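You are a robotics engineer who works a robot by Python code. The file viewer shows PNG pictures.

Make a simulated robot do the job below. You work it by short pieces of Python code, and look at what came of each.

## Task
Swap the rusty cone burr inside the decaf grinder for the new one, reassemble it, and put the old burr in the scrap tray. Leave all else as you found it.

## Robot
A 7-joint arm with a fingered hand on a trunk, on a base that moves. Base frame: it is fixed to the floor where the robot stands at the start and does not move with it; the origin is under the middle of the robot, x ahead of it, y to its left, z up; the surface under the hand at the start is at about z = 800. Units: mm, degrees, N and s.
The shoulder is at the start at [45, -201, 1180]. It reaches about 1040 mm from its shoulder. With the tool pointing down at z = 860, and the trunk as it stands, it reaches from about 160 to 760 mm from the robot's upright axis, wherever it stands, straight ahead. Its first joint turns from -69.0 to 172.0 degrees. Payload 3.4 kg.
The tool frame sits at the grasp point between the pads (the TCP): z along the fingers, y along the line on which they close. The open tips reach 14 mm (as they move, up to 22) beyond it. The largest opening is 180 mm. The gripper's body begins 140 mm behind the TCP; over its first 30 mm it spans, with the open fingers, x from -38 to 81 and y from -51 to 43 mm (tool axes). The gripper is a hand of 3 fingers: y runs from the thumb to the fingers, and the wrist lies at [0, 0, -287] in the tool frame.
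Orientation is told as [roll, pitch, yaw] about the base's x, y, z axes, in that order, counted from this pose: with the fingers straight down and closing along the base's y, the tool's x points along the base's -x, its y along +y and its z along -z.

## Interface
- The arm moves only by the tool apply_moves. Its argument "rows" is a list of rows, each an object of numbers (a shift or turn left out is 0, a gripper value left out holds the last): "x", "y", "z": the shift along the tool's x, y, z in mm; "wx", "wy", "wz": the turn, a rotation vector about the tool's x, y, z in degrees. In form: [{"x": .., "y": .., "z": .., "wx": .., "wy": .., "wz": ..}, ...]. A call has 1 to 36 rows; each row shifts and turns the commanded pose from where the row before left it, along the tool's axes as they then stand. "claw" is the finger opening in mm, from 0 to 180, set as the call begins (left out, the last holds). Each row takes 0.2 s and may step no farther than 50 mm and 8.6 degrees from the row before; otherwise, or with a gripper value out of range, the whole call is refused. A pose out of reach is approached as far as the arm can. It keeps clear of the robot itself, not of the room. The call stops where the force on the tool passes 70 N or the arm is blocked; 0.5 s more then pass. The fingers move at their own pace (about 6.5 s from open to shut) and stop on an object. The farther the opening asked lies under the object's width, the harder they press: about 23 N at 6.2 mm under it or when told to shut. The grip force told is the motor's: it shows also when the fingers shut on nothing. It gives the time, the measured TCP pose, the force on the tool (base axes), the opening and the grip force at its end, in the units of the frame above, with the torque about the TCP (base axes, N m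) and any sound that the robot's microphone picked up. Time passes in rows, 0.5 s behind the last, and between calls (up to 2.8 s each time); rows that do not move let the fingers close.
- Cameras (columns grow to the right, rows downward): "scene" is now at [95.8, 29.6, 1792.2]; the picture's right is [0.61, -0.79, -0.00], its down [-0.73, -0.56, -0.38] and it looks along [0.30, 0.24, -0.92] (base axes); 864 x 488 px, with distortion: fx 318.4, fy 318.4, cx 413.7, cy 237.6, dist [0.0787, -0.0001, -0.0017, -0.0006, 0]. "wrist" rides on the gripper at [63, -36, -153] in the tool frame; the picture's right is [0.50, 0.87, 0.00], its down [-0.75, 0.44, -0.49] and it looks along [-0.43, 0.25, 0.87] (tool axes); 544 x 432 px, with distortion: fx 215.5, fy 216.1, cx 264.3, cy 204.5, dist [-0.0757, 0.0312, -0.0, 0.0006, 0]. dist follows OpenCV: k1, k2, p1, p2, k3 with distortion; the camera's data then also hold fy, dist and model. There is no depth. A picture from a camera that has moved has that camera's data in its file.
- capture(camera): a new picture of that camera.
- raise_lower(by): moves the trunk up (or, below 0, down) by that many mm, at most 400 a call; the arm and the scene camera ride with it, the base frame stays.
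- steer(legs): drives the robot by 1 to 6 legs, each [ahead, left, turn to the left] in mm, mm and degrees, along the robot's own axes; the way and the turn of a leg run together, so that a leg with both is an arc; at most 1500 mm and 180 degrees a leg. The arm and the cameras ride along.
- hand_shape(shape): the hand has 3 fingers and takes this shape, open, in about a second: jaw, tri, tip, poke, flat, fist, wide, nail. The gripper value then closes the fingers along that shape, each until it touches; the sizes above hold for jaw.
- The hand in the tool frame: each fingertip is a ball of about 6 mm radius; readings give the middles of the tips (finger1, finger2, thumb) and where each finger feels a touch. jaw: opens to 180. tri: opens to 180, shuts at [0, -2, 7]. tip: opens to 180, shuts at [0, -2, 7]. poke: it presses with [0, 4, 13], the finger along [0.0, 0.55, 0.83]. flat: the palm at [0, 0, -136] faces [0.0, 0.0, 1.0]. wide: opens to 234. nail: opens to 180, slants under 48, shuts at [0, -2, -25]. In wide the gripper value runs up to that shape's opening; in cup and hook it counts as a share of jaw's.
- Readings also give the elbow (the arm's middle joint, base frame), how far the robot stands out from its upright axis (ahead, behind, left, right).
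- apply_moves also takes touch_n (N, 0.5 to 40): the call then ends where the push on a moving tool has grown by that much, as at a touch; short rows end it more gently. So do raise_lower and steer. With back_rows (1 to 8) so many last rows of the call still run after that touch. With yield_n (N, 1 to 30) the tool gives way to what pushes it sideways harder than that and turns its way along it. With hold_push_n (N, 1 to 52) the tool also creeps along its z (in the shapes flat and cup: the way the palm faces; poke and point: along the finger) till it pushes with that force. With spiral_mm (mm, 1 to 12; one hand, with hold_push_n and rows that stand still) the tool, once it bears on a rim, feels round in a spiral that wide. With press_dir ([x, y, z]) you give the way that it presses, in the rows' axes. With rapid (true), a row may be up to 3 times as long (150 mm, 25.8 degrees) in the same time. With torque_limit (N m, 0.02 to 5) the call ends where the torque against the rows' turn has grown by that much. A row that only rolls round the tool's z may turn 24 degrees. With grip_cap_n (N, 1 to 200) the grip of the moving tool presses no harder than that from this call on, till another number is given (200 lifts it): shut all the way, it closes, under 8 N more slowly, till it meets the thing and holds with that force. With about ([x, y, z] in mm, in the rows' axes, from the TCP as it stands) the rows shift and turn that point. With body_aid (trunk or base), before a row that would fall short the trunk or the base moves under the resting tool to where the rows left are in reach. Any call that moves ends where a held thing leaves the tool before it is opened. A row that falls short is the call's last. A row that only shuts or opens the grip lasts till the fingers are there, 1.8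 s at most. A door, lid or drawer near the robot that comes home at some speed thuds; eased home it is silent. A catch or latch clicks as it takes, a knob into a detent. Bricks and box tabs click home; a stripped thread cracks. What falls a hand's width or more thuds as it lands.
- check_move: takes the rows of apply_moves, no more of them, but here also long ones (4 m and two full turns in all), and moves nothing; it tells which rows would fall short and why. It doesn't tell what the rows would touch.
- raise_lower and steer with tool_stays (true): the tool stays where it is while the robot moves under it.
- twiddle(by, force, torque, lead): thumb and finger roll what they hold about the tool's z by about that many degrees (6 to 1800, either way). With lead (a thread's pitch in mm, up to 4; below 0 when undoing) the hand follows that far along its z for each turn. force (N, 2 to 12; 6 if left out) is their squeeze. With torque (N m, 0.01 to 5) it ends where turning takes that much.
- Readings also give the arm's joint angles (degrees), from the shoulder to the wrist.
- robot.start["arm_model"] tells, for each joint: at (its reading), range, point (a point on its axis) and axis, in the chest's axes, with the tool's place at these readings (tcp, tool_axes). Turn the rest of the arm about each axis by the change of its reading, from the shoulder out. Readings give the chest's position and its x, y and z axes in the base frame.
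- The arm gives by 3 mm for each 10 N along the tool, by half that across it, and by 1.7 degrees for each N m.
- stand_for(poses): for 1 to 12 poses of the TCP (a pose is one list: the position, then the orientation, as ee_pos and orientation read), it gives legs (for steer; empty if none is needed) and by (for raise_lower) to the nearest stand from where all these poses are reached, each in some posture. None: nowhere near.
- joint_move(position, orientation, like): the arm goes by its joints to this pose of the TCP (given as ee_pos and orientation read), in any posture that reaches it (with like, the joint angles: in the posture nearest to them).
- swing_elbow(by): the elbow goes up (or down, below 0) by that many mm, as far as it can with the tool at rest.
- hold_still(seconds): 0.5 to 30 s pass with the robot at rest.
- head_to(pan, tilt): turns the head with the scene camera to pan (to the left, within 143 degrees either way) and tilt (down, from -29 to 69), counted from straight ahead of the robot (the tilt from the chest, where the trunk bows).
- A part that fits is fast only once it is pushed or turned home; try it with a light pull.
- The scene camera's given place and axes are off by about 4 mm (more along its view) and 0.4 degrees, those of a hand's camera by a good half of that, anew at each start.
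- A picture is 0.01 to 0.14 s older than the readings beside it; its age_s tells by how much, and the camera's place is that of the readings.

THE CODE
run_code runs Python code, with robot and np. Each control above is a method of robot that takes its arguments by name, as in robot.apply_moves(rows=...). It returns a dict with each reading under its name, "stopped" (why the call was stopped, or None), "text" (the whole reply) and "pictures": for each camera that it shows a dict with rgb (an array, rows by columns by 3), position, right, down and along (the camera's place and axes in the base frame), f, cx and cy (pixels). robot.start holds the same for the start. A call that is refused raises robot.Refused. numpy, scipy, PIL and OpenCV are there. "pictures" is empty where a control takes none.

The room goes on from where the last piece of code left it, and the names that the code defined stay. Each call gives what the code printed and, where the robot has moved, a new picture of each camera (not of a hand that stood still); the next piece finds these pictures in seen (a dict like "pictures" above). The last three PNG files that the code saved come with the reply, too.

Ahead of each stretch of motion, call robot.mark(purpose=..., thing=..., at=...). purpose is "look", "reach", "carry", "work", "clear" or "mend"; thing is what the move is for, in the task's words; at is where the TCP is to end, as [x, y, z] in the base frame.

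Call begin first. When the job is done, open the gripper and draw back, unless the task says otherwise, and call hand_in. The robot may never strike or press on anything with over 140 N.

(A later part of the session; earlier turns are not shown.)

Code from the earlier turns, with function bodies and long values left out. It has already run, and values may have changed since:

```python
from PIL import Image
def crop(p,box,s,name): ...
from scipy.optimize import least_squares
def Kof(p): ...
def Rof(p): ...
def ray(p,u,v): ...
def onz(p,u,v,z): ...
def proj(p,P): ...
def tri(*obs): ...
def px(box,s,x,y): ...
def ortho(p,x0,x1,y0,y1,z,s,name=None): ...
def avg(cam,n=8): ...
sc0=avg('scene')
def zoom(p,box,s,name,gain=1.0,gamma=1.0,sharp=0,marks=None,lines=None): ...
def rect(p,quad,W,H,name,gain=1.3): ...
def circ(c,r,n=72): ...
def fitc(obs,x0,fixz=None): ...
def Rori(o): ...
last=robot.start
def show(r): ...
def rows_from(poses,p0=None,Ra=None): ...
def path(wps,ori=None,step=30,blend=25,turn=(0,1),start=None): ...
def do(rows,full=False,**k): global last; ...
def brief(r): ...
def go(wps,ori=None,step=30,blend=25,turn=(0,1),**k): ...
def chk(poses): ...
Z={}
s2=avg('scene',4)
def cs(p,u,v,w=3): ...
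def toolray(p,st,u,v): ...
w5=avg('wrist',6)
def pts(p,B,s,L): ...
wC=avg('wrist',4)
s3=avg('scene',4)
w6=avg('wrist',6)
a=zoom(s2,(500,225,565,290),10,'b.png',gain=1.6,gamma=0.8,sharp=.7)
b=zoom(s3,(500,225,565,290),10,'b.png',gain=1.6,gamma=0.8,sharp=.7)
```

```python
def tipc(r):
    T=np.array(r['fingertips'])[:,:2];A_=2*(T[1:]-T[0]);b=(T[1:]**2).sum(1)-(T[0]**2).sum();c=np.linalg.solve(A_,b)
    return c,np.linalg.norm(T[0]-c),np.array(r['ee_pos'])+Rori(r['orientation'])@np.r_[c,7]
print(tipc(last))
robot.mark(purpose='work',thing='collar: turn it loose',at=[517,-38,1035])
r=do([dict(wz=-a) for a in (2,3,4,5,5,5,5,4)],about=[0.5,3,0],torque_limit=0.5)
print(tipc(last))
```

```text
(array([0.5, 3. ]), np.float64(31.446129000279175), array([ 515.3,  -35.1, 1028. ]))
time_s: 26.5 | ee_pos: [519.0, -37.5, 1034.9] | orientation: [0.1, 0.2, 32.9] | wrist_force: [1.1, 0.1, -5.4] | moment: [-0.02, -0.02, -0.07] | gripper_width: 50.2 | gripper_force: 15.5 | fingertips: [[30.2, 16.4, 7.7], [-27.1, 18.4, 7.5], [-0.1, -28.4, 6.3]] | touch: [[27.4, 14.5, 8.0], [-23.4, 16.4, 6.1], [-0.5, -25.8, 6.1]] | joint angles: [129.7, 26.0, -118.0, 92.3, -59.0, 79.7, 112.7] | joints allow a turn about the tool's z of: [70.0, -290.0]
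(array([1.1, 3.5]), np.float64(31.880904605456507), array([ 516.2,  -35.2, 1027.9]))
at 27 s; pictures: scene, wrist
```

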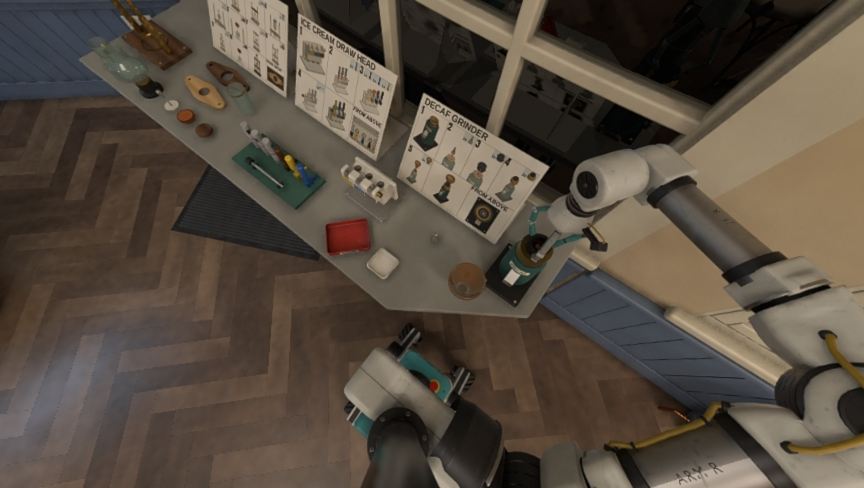

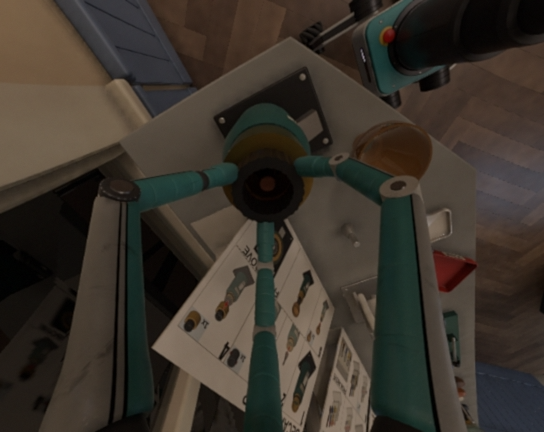

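```python
w7=avg('wrist',4)
r=do([dict(wz=-a) for a in (3,5,6,6,6,6,6,6,6,6,6,5)],about=[0.8,3.3,0],torque_limit=0.25)
print(tipc(last))
w8=avg('wrist',4)
a=zoom(w7,(210,95,330,235),6,'a.png',gain=2.2,gamma=0.7,sharp=.7);b=zoom(w8,(210,95,330,235),6,'a.png',gain=2.2,gamma=0.7,sharp=.7)
Image.fromarray(np.hstack([a,b])).save('a.png')
```

```text
time_s: 29.5 | ee_pos: [518.5, -32.4, 1034.4] | orientation: [0.3, 0.1, 99.8] | wrist_force: [-0.1, -0.6, -1.1] | moment: [-0.07, -0.03, -0.03] | gripper_width: 50.4 | gripper_force: 15.1 | fingertips: [[29.7, 17.4, 7.2], [-26.6, 16.7, 6.7], [-0.1, -28.4, 6.3]] | touch: [[26.4, 15.0, 7.0], [-24.3, 15.0, 6.4], [0.7, -23.7, 6.6]] | joint angles: [123.0, 27.2, -108.6, 91.1, -65.2, 85.5, 48.9] | joints allow a turn about the tool's z of: [140.0, -220.0]
(array([1.7, 3. ]), np.float64(31.460532419343576), array([ 515.8,  -34.6, 1027.4]))
at 29 s; pictures: scene, wrist, a.png
```

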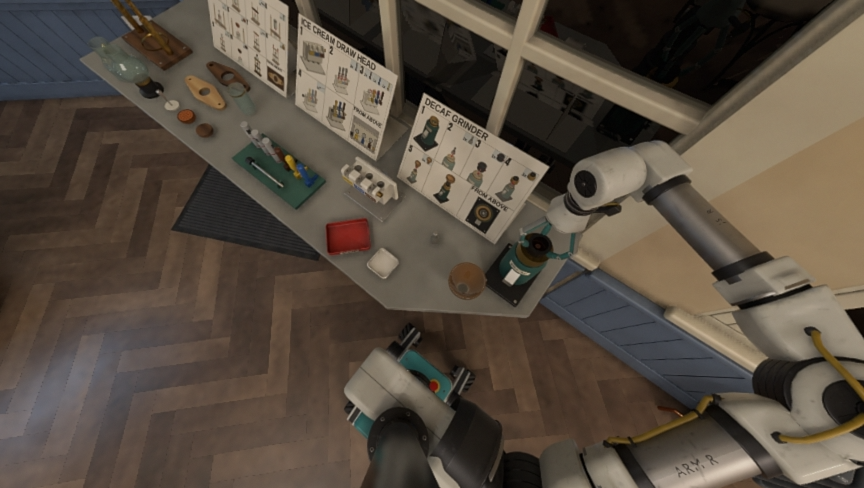

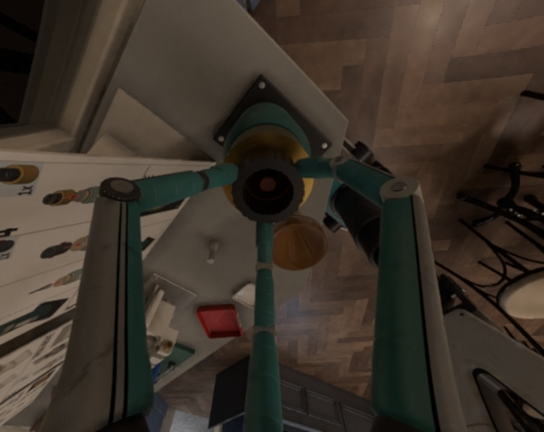

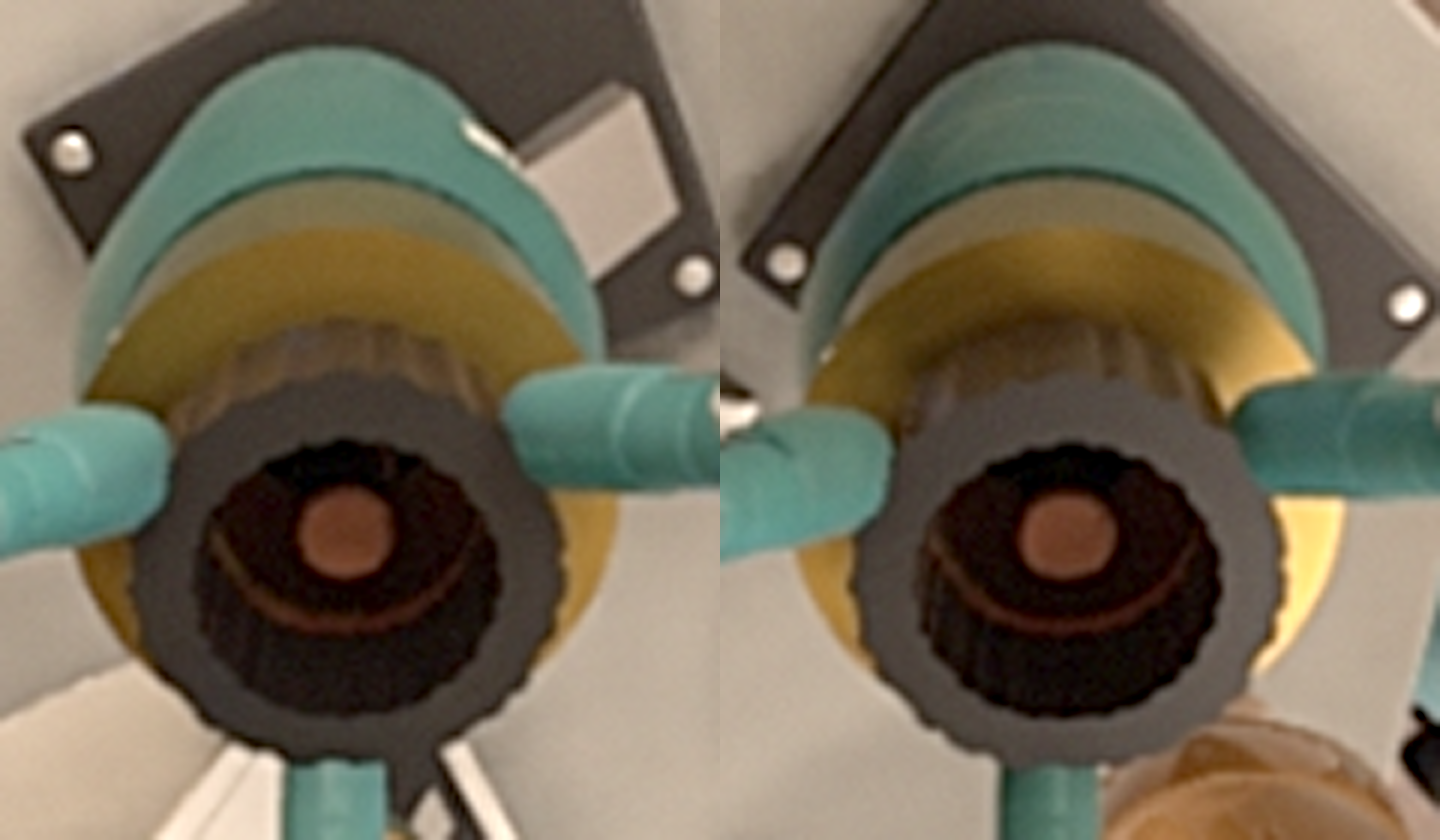

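```python
robot.mark(purpose='work',thing='collar: lift it off the grinder',at=[518.5,-32.4,1085])
r=do([dict(z=-a) for a in [1.5,2,3,4]+[5]*8],touch_n=6)
print(tipc(last))
```

```text
time_s: 30.7 | ee_pos: [518.2, -32.6, 1034.6] | orientation: [0.2, 0.0, 99.8] | wrist_force: [2.0, -0.1, -2.6] | moment: [-0.03, -0.03, -0.02] | gripper_width: 50.1 | gripper_force: 15.3 | fingertips: [[29.2, 16.7, 7.1], [-28.1, 17.3, 6.9], [-0.1, -28.4, 6.3]] | touch: [[25.7, 14.6, 7.5], [-25.1, 15.4, 7.3], [0.4, -24.5, 6.1]] | joint angles: [123.0, 27.4, -108.5, 91.3, -65.3, 85.5, 49.0] | joints allow a turn about the tool's z of: [140.0, -220.0] | stopped in row 4: the force on the tool changed by as much as was asked; the commanded pose now lies on the row's line, as far along as the tool got
(array([0.4, 3.3]), np.float64(31.74232999865365), array([ 515. ,  -33.6, 1027.6]))
at 31 s; pictures: scene, wrist
```

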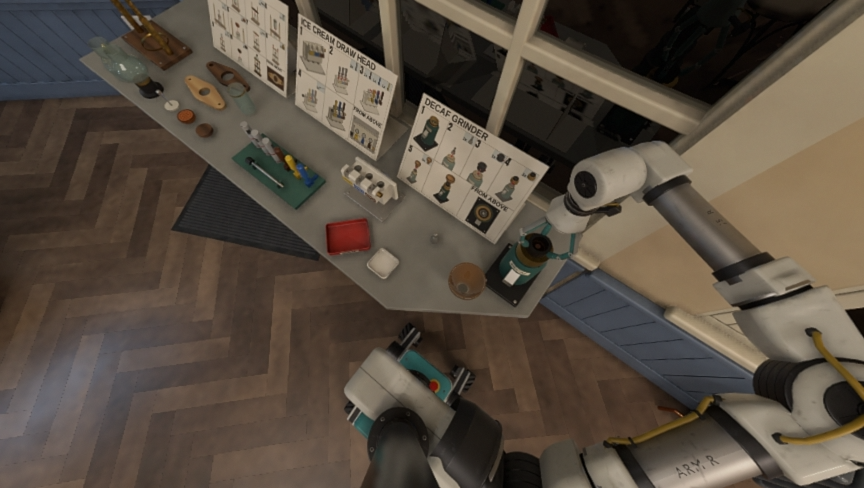

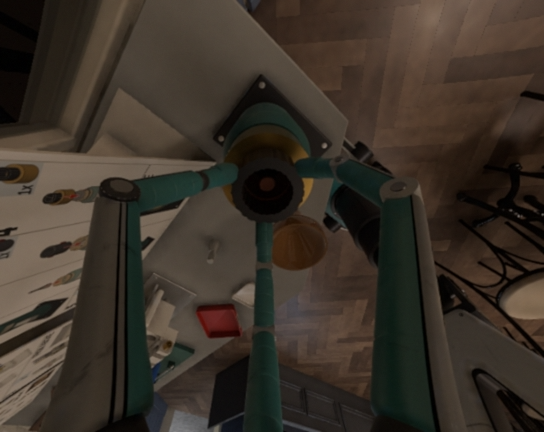

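```python
robot.mark(purpose='work',thing='collar: unscrew it',at=[516,-35,1038])
r=do([dict(wz=-a) for a in [5,10]+[15]*12+[10,5]],about=[0.8,3.2,0],torque_limit=0.3,hold_push_n=5,press_dir=[0,0,-1])
print(tipc(last))
w9=avg('wrist',4);s4=avg('scene',4)
a=zoom(s2,(500,225,565,290),10,'b.png',gain=1.6,gamma=0.8,sharp=.7);b=zoom(s4,(500,225,565,290),10,'b.png',gain=1.6,gamma=0.8,sharp=.7)
Image.fromarray(np.hstack([a,b])).save('b.png')
a=zoom(w7,(210,95,330,235),6,'a.png',gain=2.2,gamma=0.7,sharp=.7);b=zoom(w9,(210,95,330,235),6,'a.png',gain=2.2,gamma=0.7,sharp=.7)
Image.fromarray(np.hstack([a,b])).save('a.png')
```

```text
time_s: 34.4 | ee_pos: [514.3, -37.0, 1036.0] | orientation: [0.0, 0.1, -50.4] | wrist_force: [-1.7, -0.6, -5.7] | moment: [0.02, 0.0, -0.05] | gripper_width: 50.4 | gripper_force: 14.9 | fingertips: [[29.3, 17.4, 8.2], [-28.1, 17.3, 6.9], [-0.1, -28.4, 6.3]] | touch: [[26.0, 15.4, 7.9], [-25.2, 15.4, 7.3], [0.1, -23.8, 6.0]] | joint angles: [106.8, 29.3, -85.2, 91.8, -79.1, 100.2, -155.7] | joints allow a turn about the tool's z of: [350.0, -10.0]
(array([0.6, 3.5]), np.float64(31.87960498830932), array([ 516.6,  -34.3, 1029. ]))
at 34 s; pictures: scene, wrist, b.png, a.png
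```

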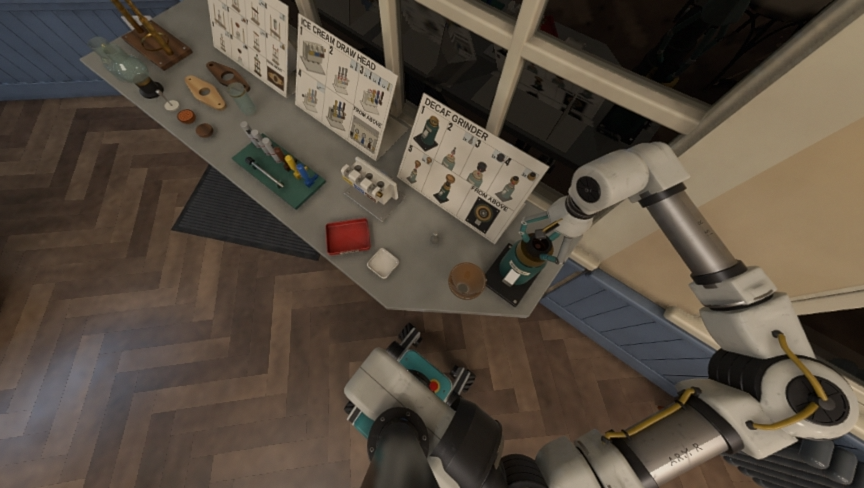

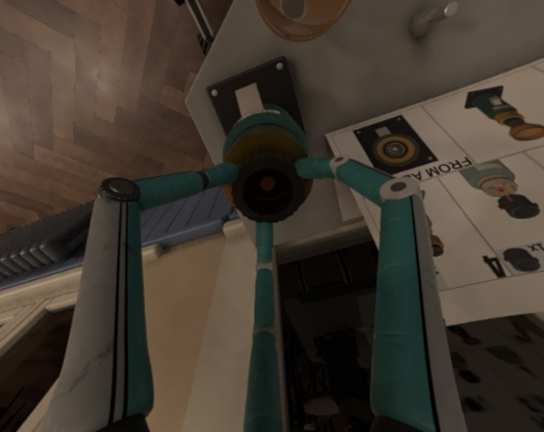

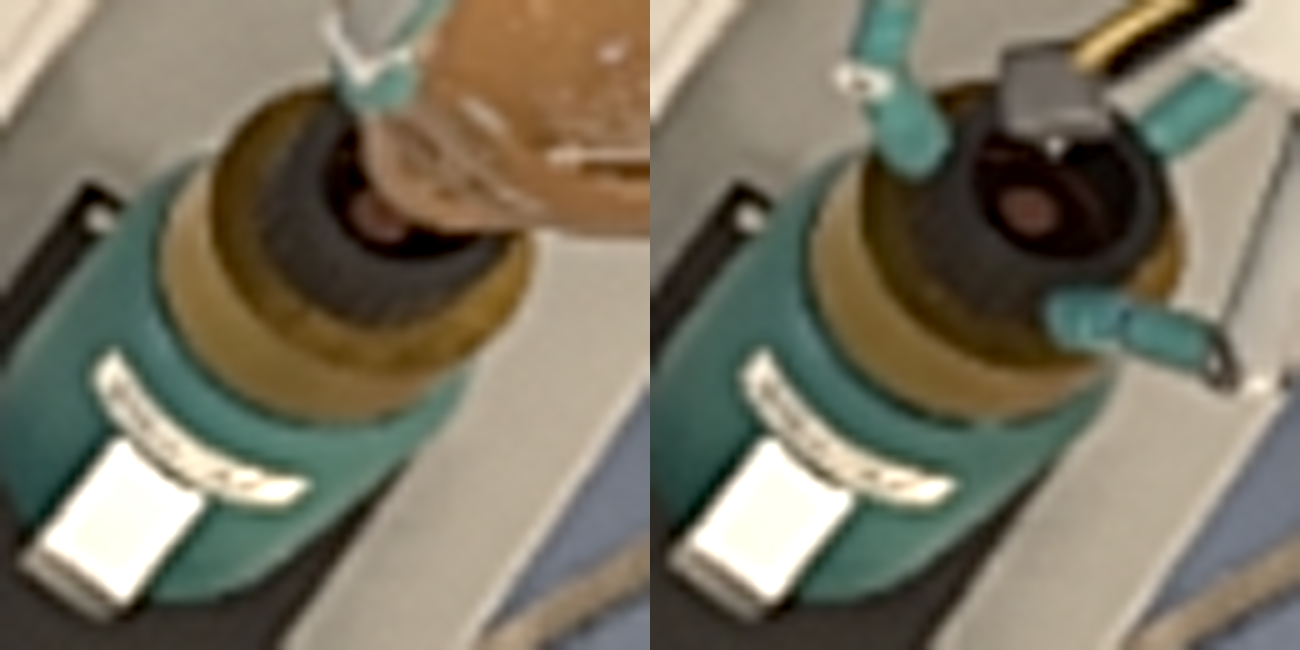

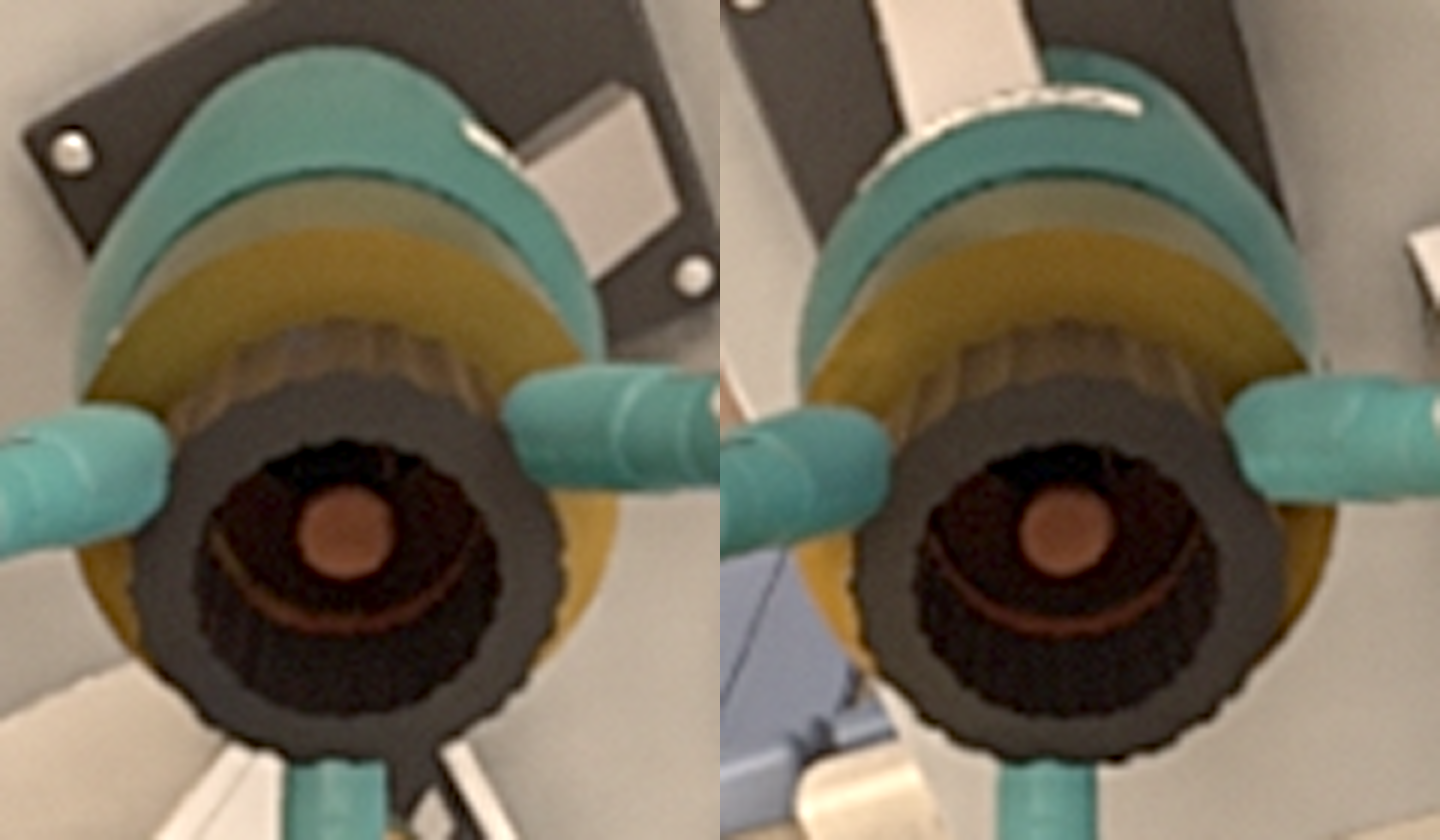

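```python
robot.mark(purpose='work',thing='collar: pull it off the grinder',at=[514.3,-37,1085])
r=do([dict(z=-a) for a in [1.5,2,3,4]+[5]*8],touch_n=12,grip_cap_n=20)
print(tipc(last))
```

```text
time_s: 36.0 | ee_pos: [514.5, -36.6, 1035.9] | orientation: [-0.1, 0.2, -49.8] | wrist_force: [-1.6, -1.1, -5.5] | moment: [0.0, 0.05, 0.02] | gripper_width: 50.4 | gripper_force: 20.2 | fingertips: [[29.3, 17.0, 6.9], [-27.9, 16.4, 7.0], [-0.1, -28.4, 6.3]] | touch: [[26.0, 14.6, 6.7], [-25.3, 15.5, 6.6], [0.8, -25.7, 6.4]] | joint angles: [106.6, 29.2, -85.0, 91.7, -79.2, 100.4, -156.2] | joints allow a turn about the tool's z of: [350.0, -10.0] | stopped in row 5: the force on the tool changed by as much as was asked; the commanded pose now lies on the row's line, as far along as the tool got
(array([0.8, 3.2]), np.float64(31.623703488678892), array([ 516.4,  -33.9, 1028.9]))
at 36 s; pictures: scene, wrist
```

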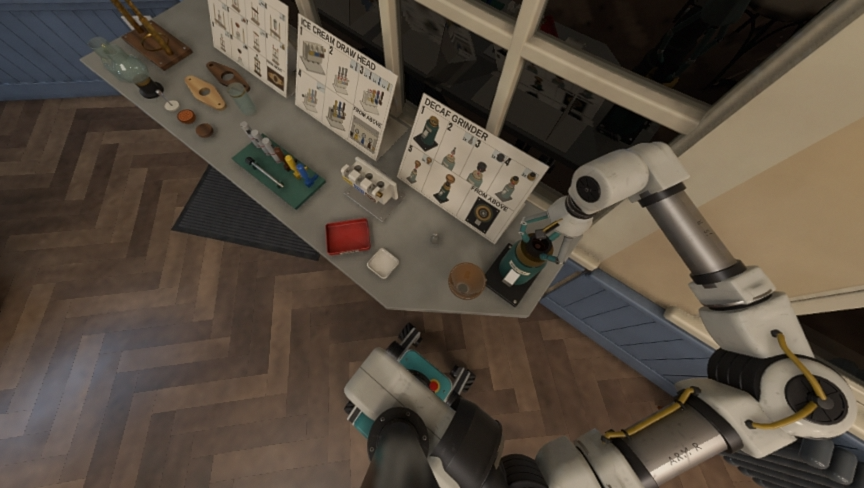

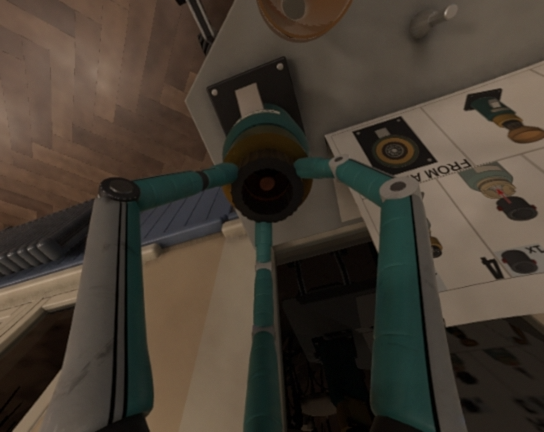

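```python
s5=avg('scene',12);w10=avg('wrist',12)
from scipy.ndimage import map_coordinates
def unwrap(p,c,r,zs,angs):
    Zs,An=np.meshgrid(zs,np.radians(angs),indexing='ij')
    uv=proj(p,np.c_[c[0]+r*np.cos(An.ravel()),c[1]+r*np.sin(An.ravel()),Zs.ravel()])
    return np.stack([map_coordinates(p['f32'][...,k],[uv[:,1],uv[:,0]],order=3).reshape(Zs.shape) for k in range(3)],-1)
zs=np.arange(1025,950,-.25);angs=np.arange(140,215,1.)
for n,p in (('sc0',sc0),('s2',s2),('s3',s3),('s4',s4),('s5',s5)):
    U=unwrap(p,[522,-36.5],41,zs,angs).mean(1);g=U[:,0]-U[:,1]
    i=np.where(zs<990)[0];hi=g[(zs<995)&(zs>988)].mean();lo=g[zs<958].mean()
    j=i[np.argmax(g[i]<(hi+lo)/2)]
    b=U[:,2];k=np.where((zs>995)&(zs<1020))[0];jj=k[np.argmax(np.gradient(b)[k])]
    print(n,zs[j],zs[jj])
a=zoom(w10,(420,70,544,290),6,'a.png',gain=1.7,gamma=.9,sharp=1.2)
Image.fromarray(a).rotate(130,Image.BICUBIC,expand=True).save('a.png')
a=zoom(w7,(150,220,345,430),6,'b.png',gain=1.7,gamma=.9,sharp=1.2)
Image.fromarray(a).rotate(215,Image.BICUBIC,expand=False).save('b.png')
a=zoom(w8,(0,150,110,340),7,'c.png',gain=1.7,gamma=.9,sharp=1.2)
Image.fromarray(a).rotate(-90,Image.BICUBIC,expand=True).save('c.png')
```

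```text
sc0 969.5 1013.25
s2 971.75 1013.25
s3 972.5 1011.25
s4 973.0 1015.25
s5 973.0 1015.0
at 36 s; pictures: a.png, b.png, c.png
```

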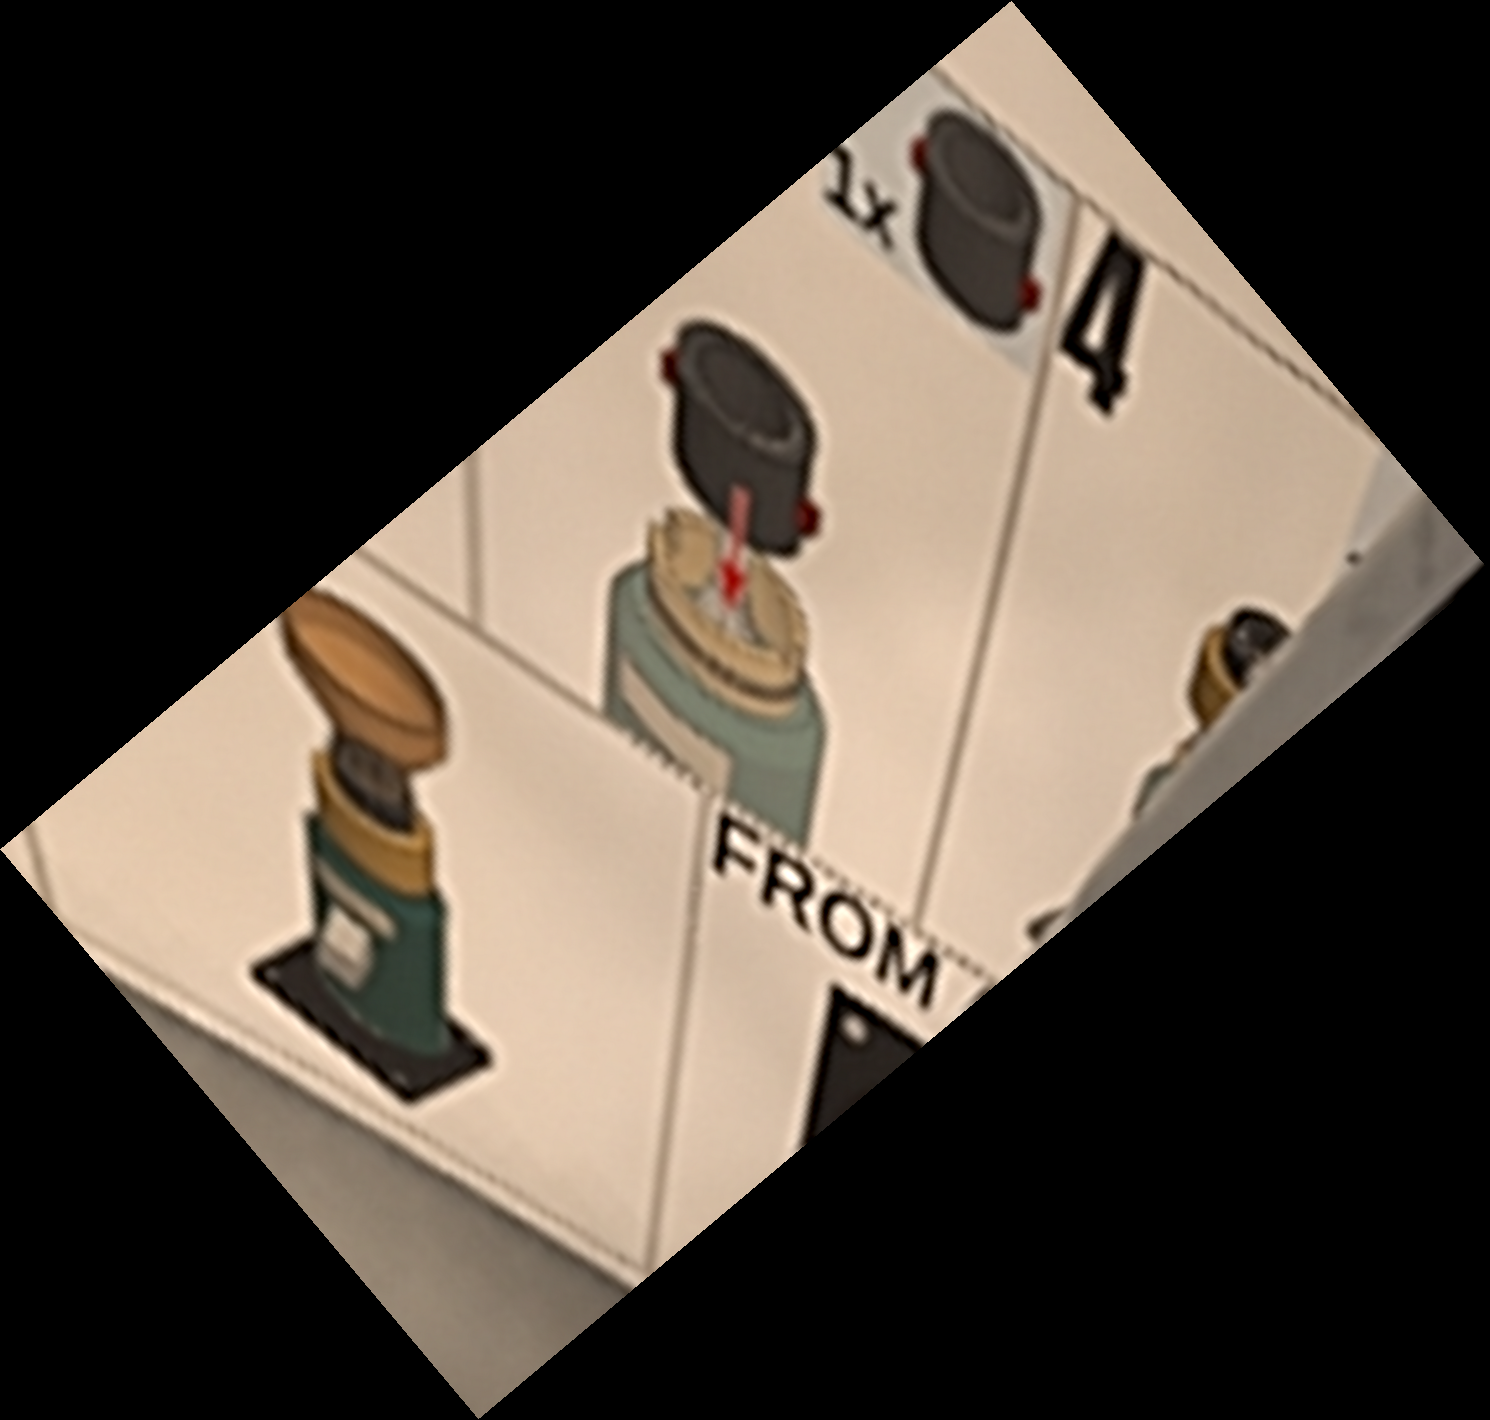

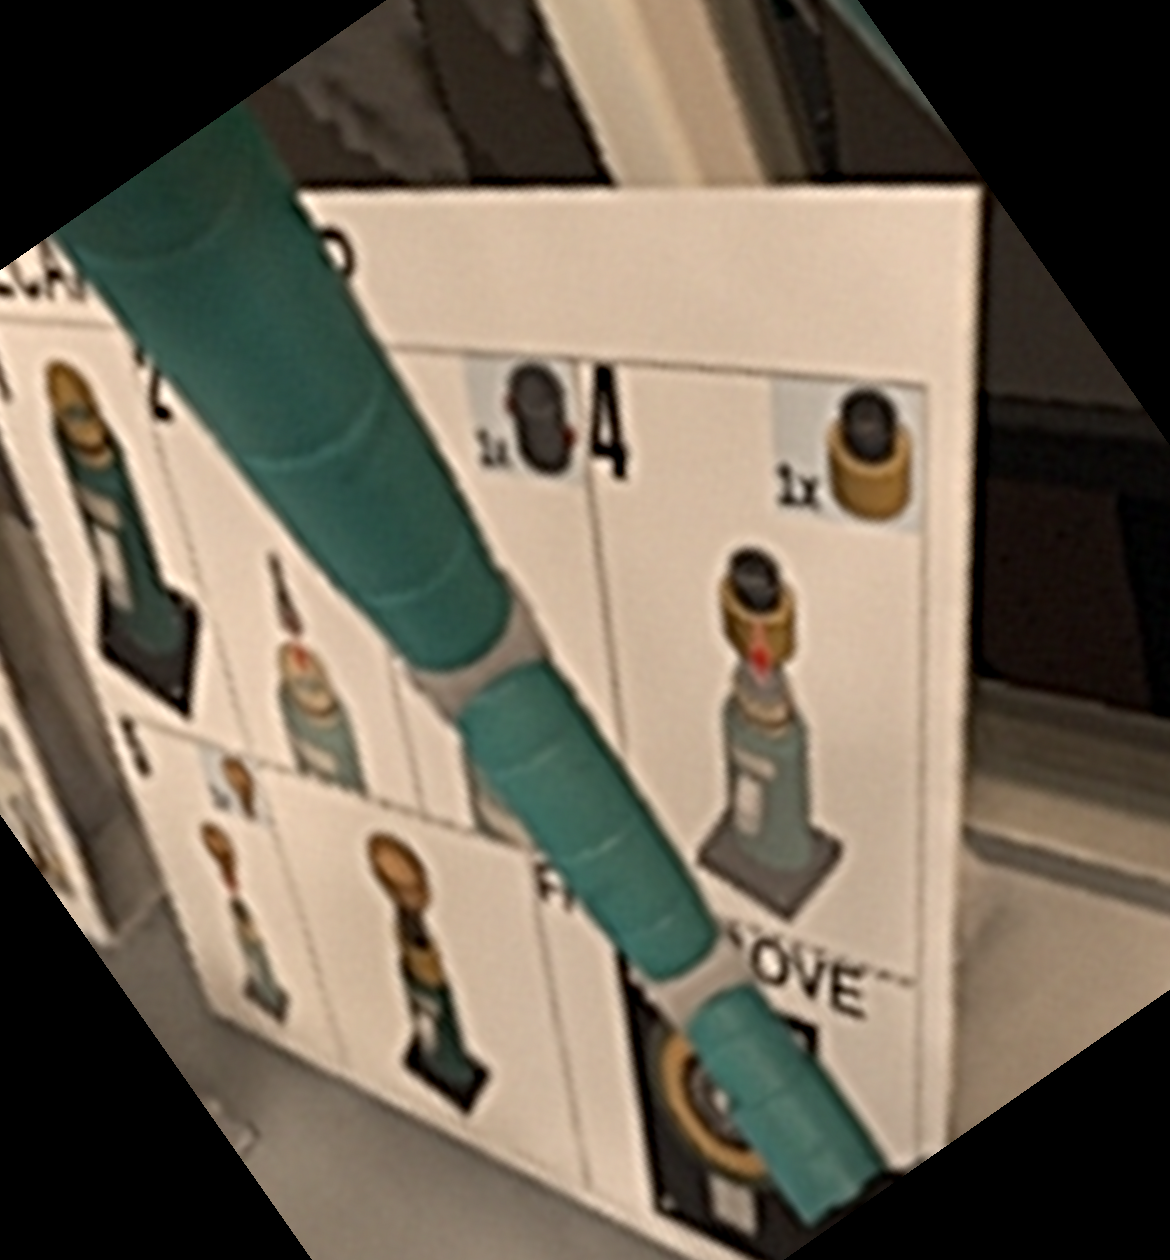

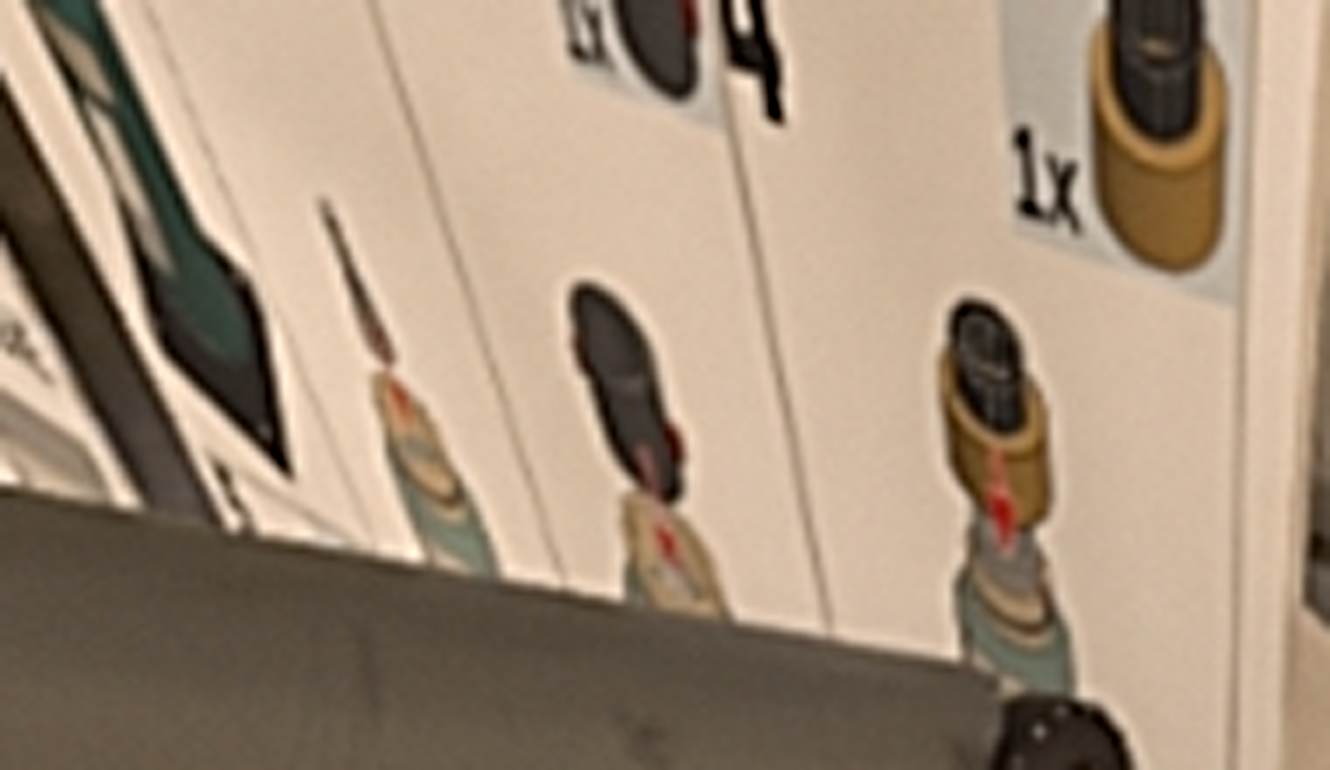

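```python
robot.mark(purpose='work',thing='collar: pull it off its sealing ring',at=[515,-37,1085])
r=do([dict(wz=a) for a in [2,4,5,5,5,5,4,2]],about=[0.8,3.2,0],hold_push_n=25,press_dir=[0,0,-1],grip_cap_n=200,claw=30)
print(tipc(last))
s6=avg('scene',4);zoom(s6,(480,170,610,300),8,'a.png',gain=1.4,gamma=0.8,sharp=1)
```

```text
time_s: 38.1 | ee_pos: [514.1, -35.5, 1036.9] | orientation: [-0.3, -0.2, -81.8] | wrist_force: [-3.2, -0.6, -26.2] | moment: [-0.01, -0.03, 0.08] | gripper_width: 49.7 | gripper_force: 23.2 | fingertips: [[30.0, 15.8, 6.4], [-27.3, 16.6, 7.5], [-0.1, -28.4, 6.3]] | touch: [[27.2, 13.8, 8.4], [-23.7, 14.5, 6.3], [0.4, -24.7, 5.4]] | joint angles: [107.8, 29.1, -86.2, 91.9, -78.3, 99.9, -124.0] | joints allow a turn about the tool's z of: [320.0, -40.0]
(array([1.2, 3.1]), np.float64(31.51169953913551), array([ 517. ,  -33.9, 1029.9]))
at 38 s; pictures: scene, wrist, a.png
```

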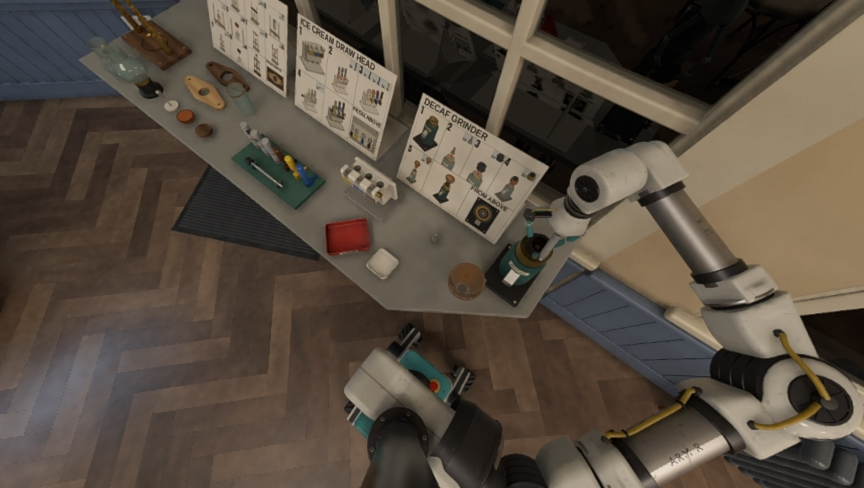

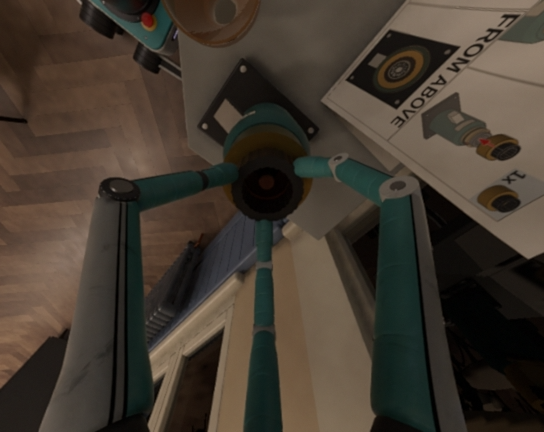

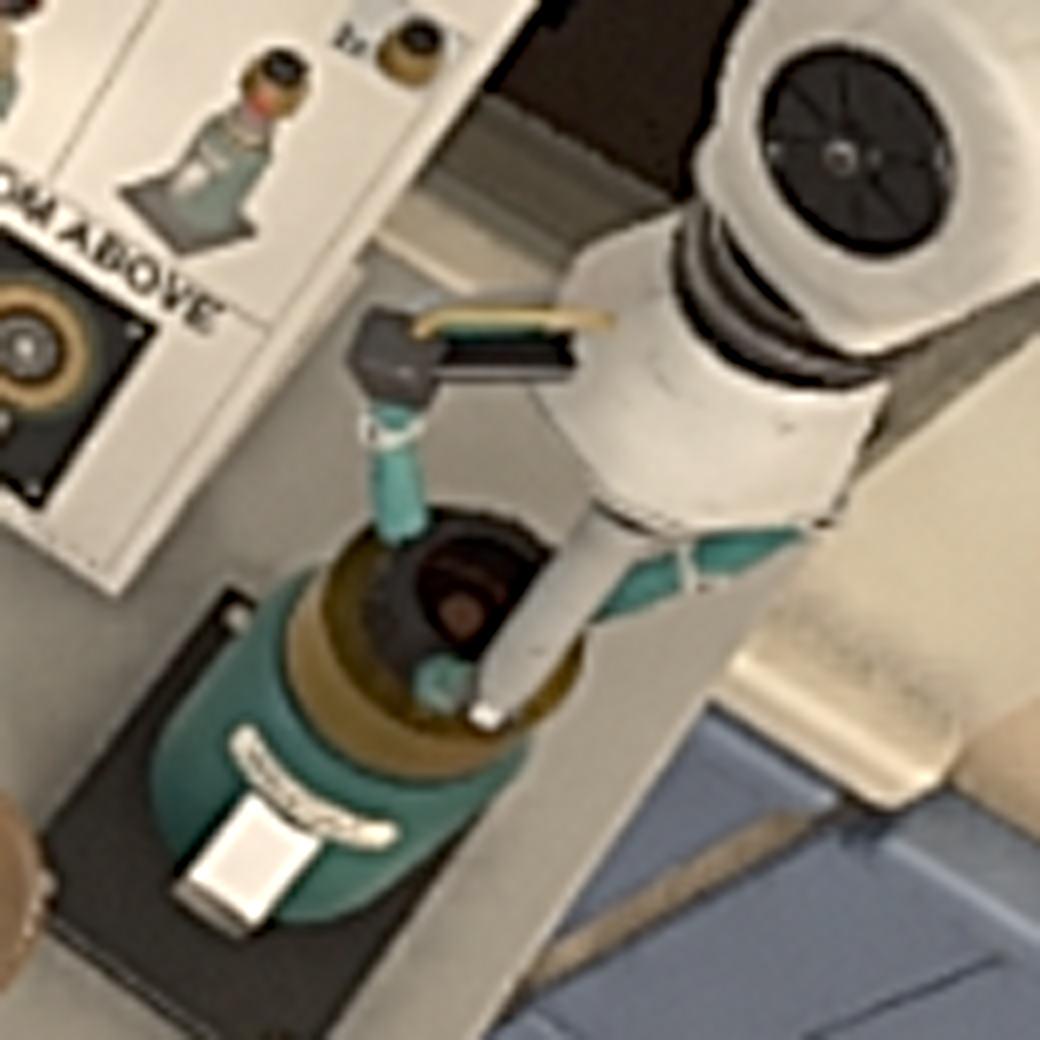

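```python
w11=avg('wrist',12)
def edgefit(p,c,r,angs,half=2.0,ch=None,sign=0,iters=3,fixz=True):
    # subpixel edge points of a horizontal circle
    c=np.array(c,float);img=p['f32']@(np.array(ch if ch is not None else [1,1,1],float))
    for it in range(iters):
        obs=[]
        for a in np.radians(angs):
            rr=np.linspace(r-half,r+half,41);P=np.c_[c[0]+rr*np.cos(a),c[1]+rr*np.sin(a),np.full(41,c[2])]
            uv=proj(p,P);v=map_coordinates(img,[uv[:,1],uv[:,0]],order=3);g=np.gradient(v)
            g=np.abs(g) if sign==0 else np.clip(g*sign,0,None)
            if g.max()<=0: continue
            g=np.clip(g-.5*g.max(),0,None);obs.append((p,*((uv*g[:,None]).sum(0)/g.sum())))
        Q=np.array([onz(*o,c[2])[:2] for o in obs])
        f=least_squares(lambda x:np.linalg.norm(Q-x[:2],axis=1)-x[2],[c[0],c[1],r],loss='soft_l1',f_scale=.2)
        c[:2]=f.x[:2];r=f.x[2]
    return c,r,float(np.std(f.fun)),obs
np.set_printoptions(precision=2,suppress=True)
D=[]
for n,p,yaw in (('w5',w5,0),('wC',wC,0),('w6',w6,0),('w7',w7,33),('w8',w8,100),('w9',w9,310),('w10',w10,310),('w11',w11,278)):
    ch,rh,eh,_=edgefit(p,[516.5,-34.5,1035],20,np.arange(0,360,3),sign=1)
    st,rs,es,_=edgefit(p,[516.5,-34.5,1020],7,np.arange(0,360,10),sign=-1,ch=[1,0,0])
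    a=np.radians(30+yaw);fw=np.array([np.cos(a),np.sin(a)]);lf=np.array([-fw[1],fw[0]]);d=st[:2]-ch[:2]
    print(n,yaw,ch,round(rh,2),round(eh,2),st,round(rs,2),round(es,2),'fw %.2f lf %.2f'%(d@fw,d@lf));D.append((yaw,fw,lf,d))
ims=[zoom(p,(235,155,300,220),7,'a.png',gain=5,gamma=.7) for p in (wC,w6,w7,w8,w10,w11)]
Image.fromarray(np.vstack([np.hstack(ims[:3]),np.hstack(ims[3:])])).save('a.png')
a=zoom(w11,(410,85,544,230),9,'b.png',gain=1.7,gamma=.9,sharp=1.2)
Image.fromarray(a).rotate(115,Image.BICUBIC).save('b.png')
a=zoom(w10,(470,160,544,225),16,'c.png',gain=1.7,gamma=1,sharp=1.5)
Image.fromarray(a).rotate(130,Image.BICUBIC).save('c.png')
```

```text
w5 0 [ 517.17  -34.49 1035.  ] 20.06 0.23 [ 516.57  -34.88 1020.  ] 6.42 0.16 fw -0.72 lf -0.04
wC 0 [ 518.25  -34.66 1035.  ] 20.22 0.29 [ 517.23  -35.44 1020.  ] 6.63 0.26 fw -1.27 lf -0.17
w6 0 [ 518.59  -35.26 1035.  ] 20.12 0.26 [ 517.73  -35.74 1020.  ] 6.57 0.16 fw -0.99 lf 0.02
w7 33 [ 516.47  -33.76 1035.  ] 20.06 0.22 [ 515.82  -34.5  1020.  ] 6.54 0.19 fw -0.95 lf 0.24
w8 100 [ 516.8   -32.49 1035.  ] 19.96 0.21 [ 517.13  -33.24 1020.  ] 6.47 0.19 fw -0.78 lf 0.24
w9 310 [ 517.37  -36.35 1035.  ] 20.31 0.21 [ 515.91  -35.73 1020.  ] 6.32 0.19 fw -1.59 lf 0.08
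w10 310 [ 517.95  -36.5  1035.  ] 20.38 0.21 [ 516.62  -35.9  1020.  ] 6.3 0.23 fw -1.45 lf 0.11
w11 278 [ 516.13  -38.15 1035.  ] 20.36 0.22 [ 514.7   -37.03 1020.  ] 6.63 0.14 fw -1.76 lf -0.44
at 38 s; pictures: a.png, b.png, c.png
```

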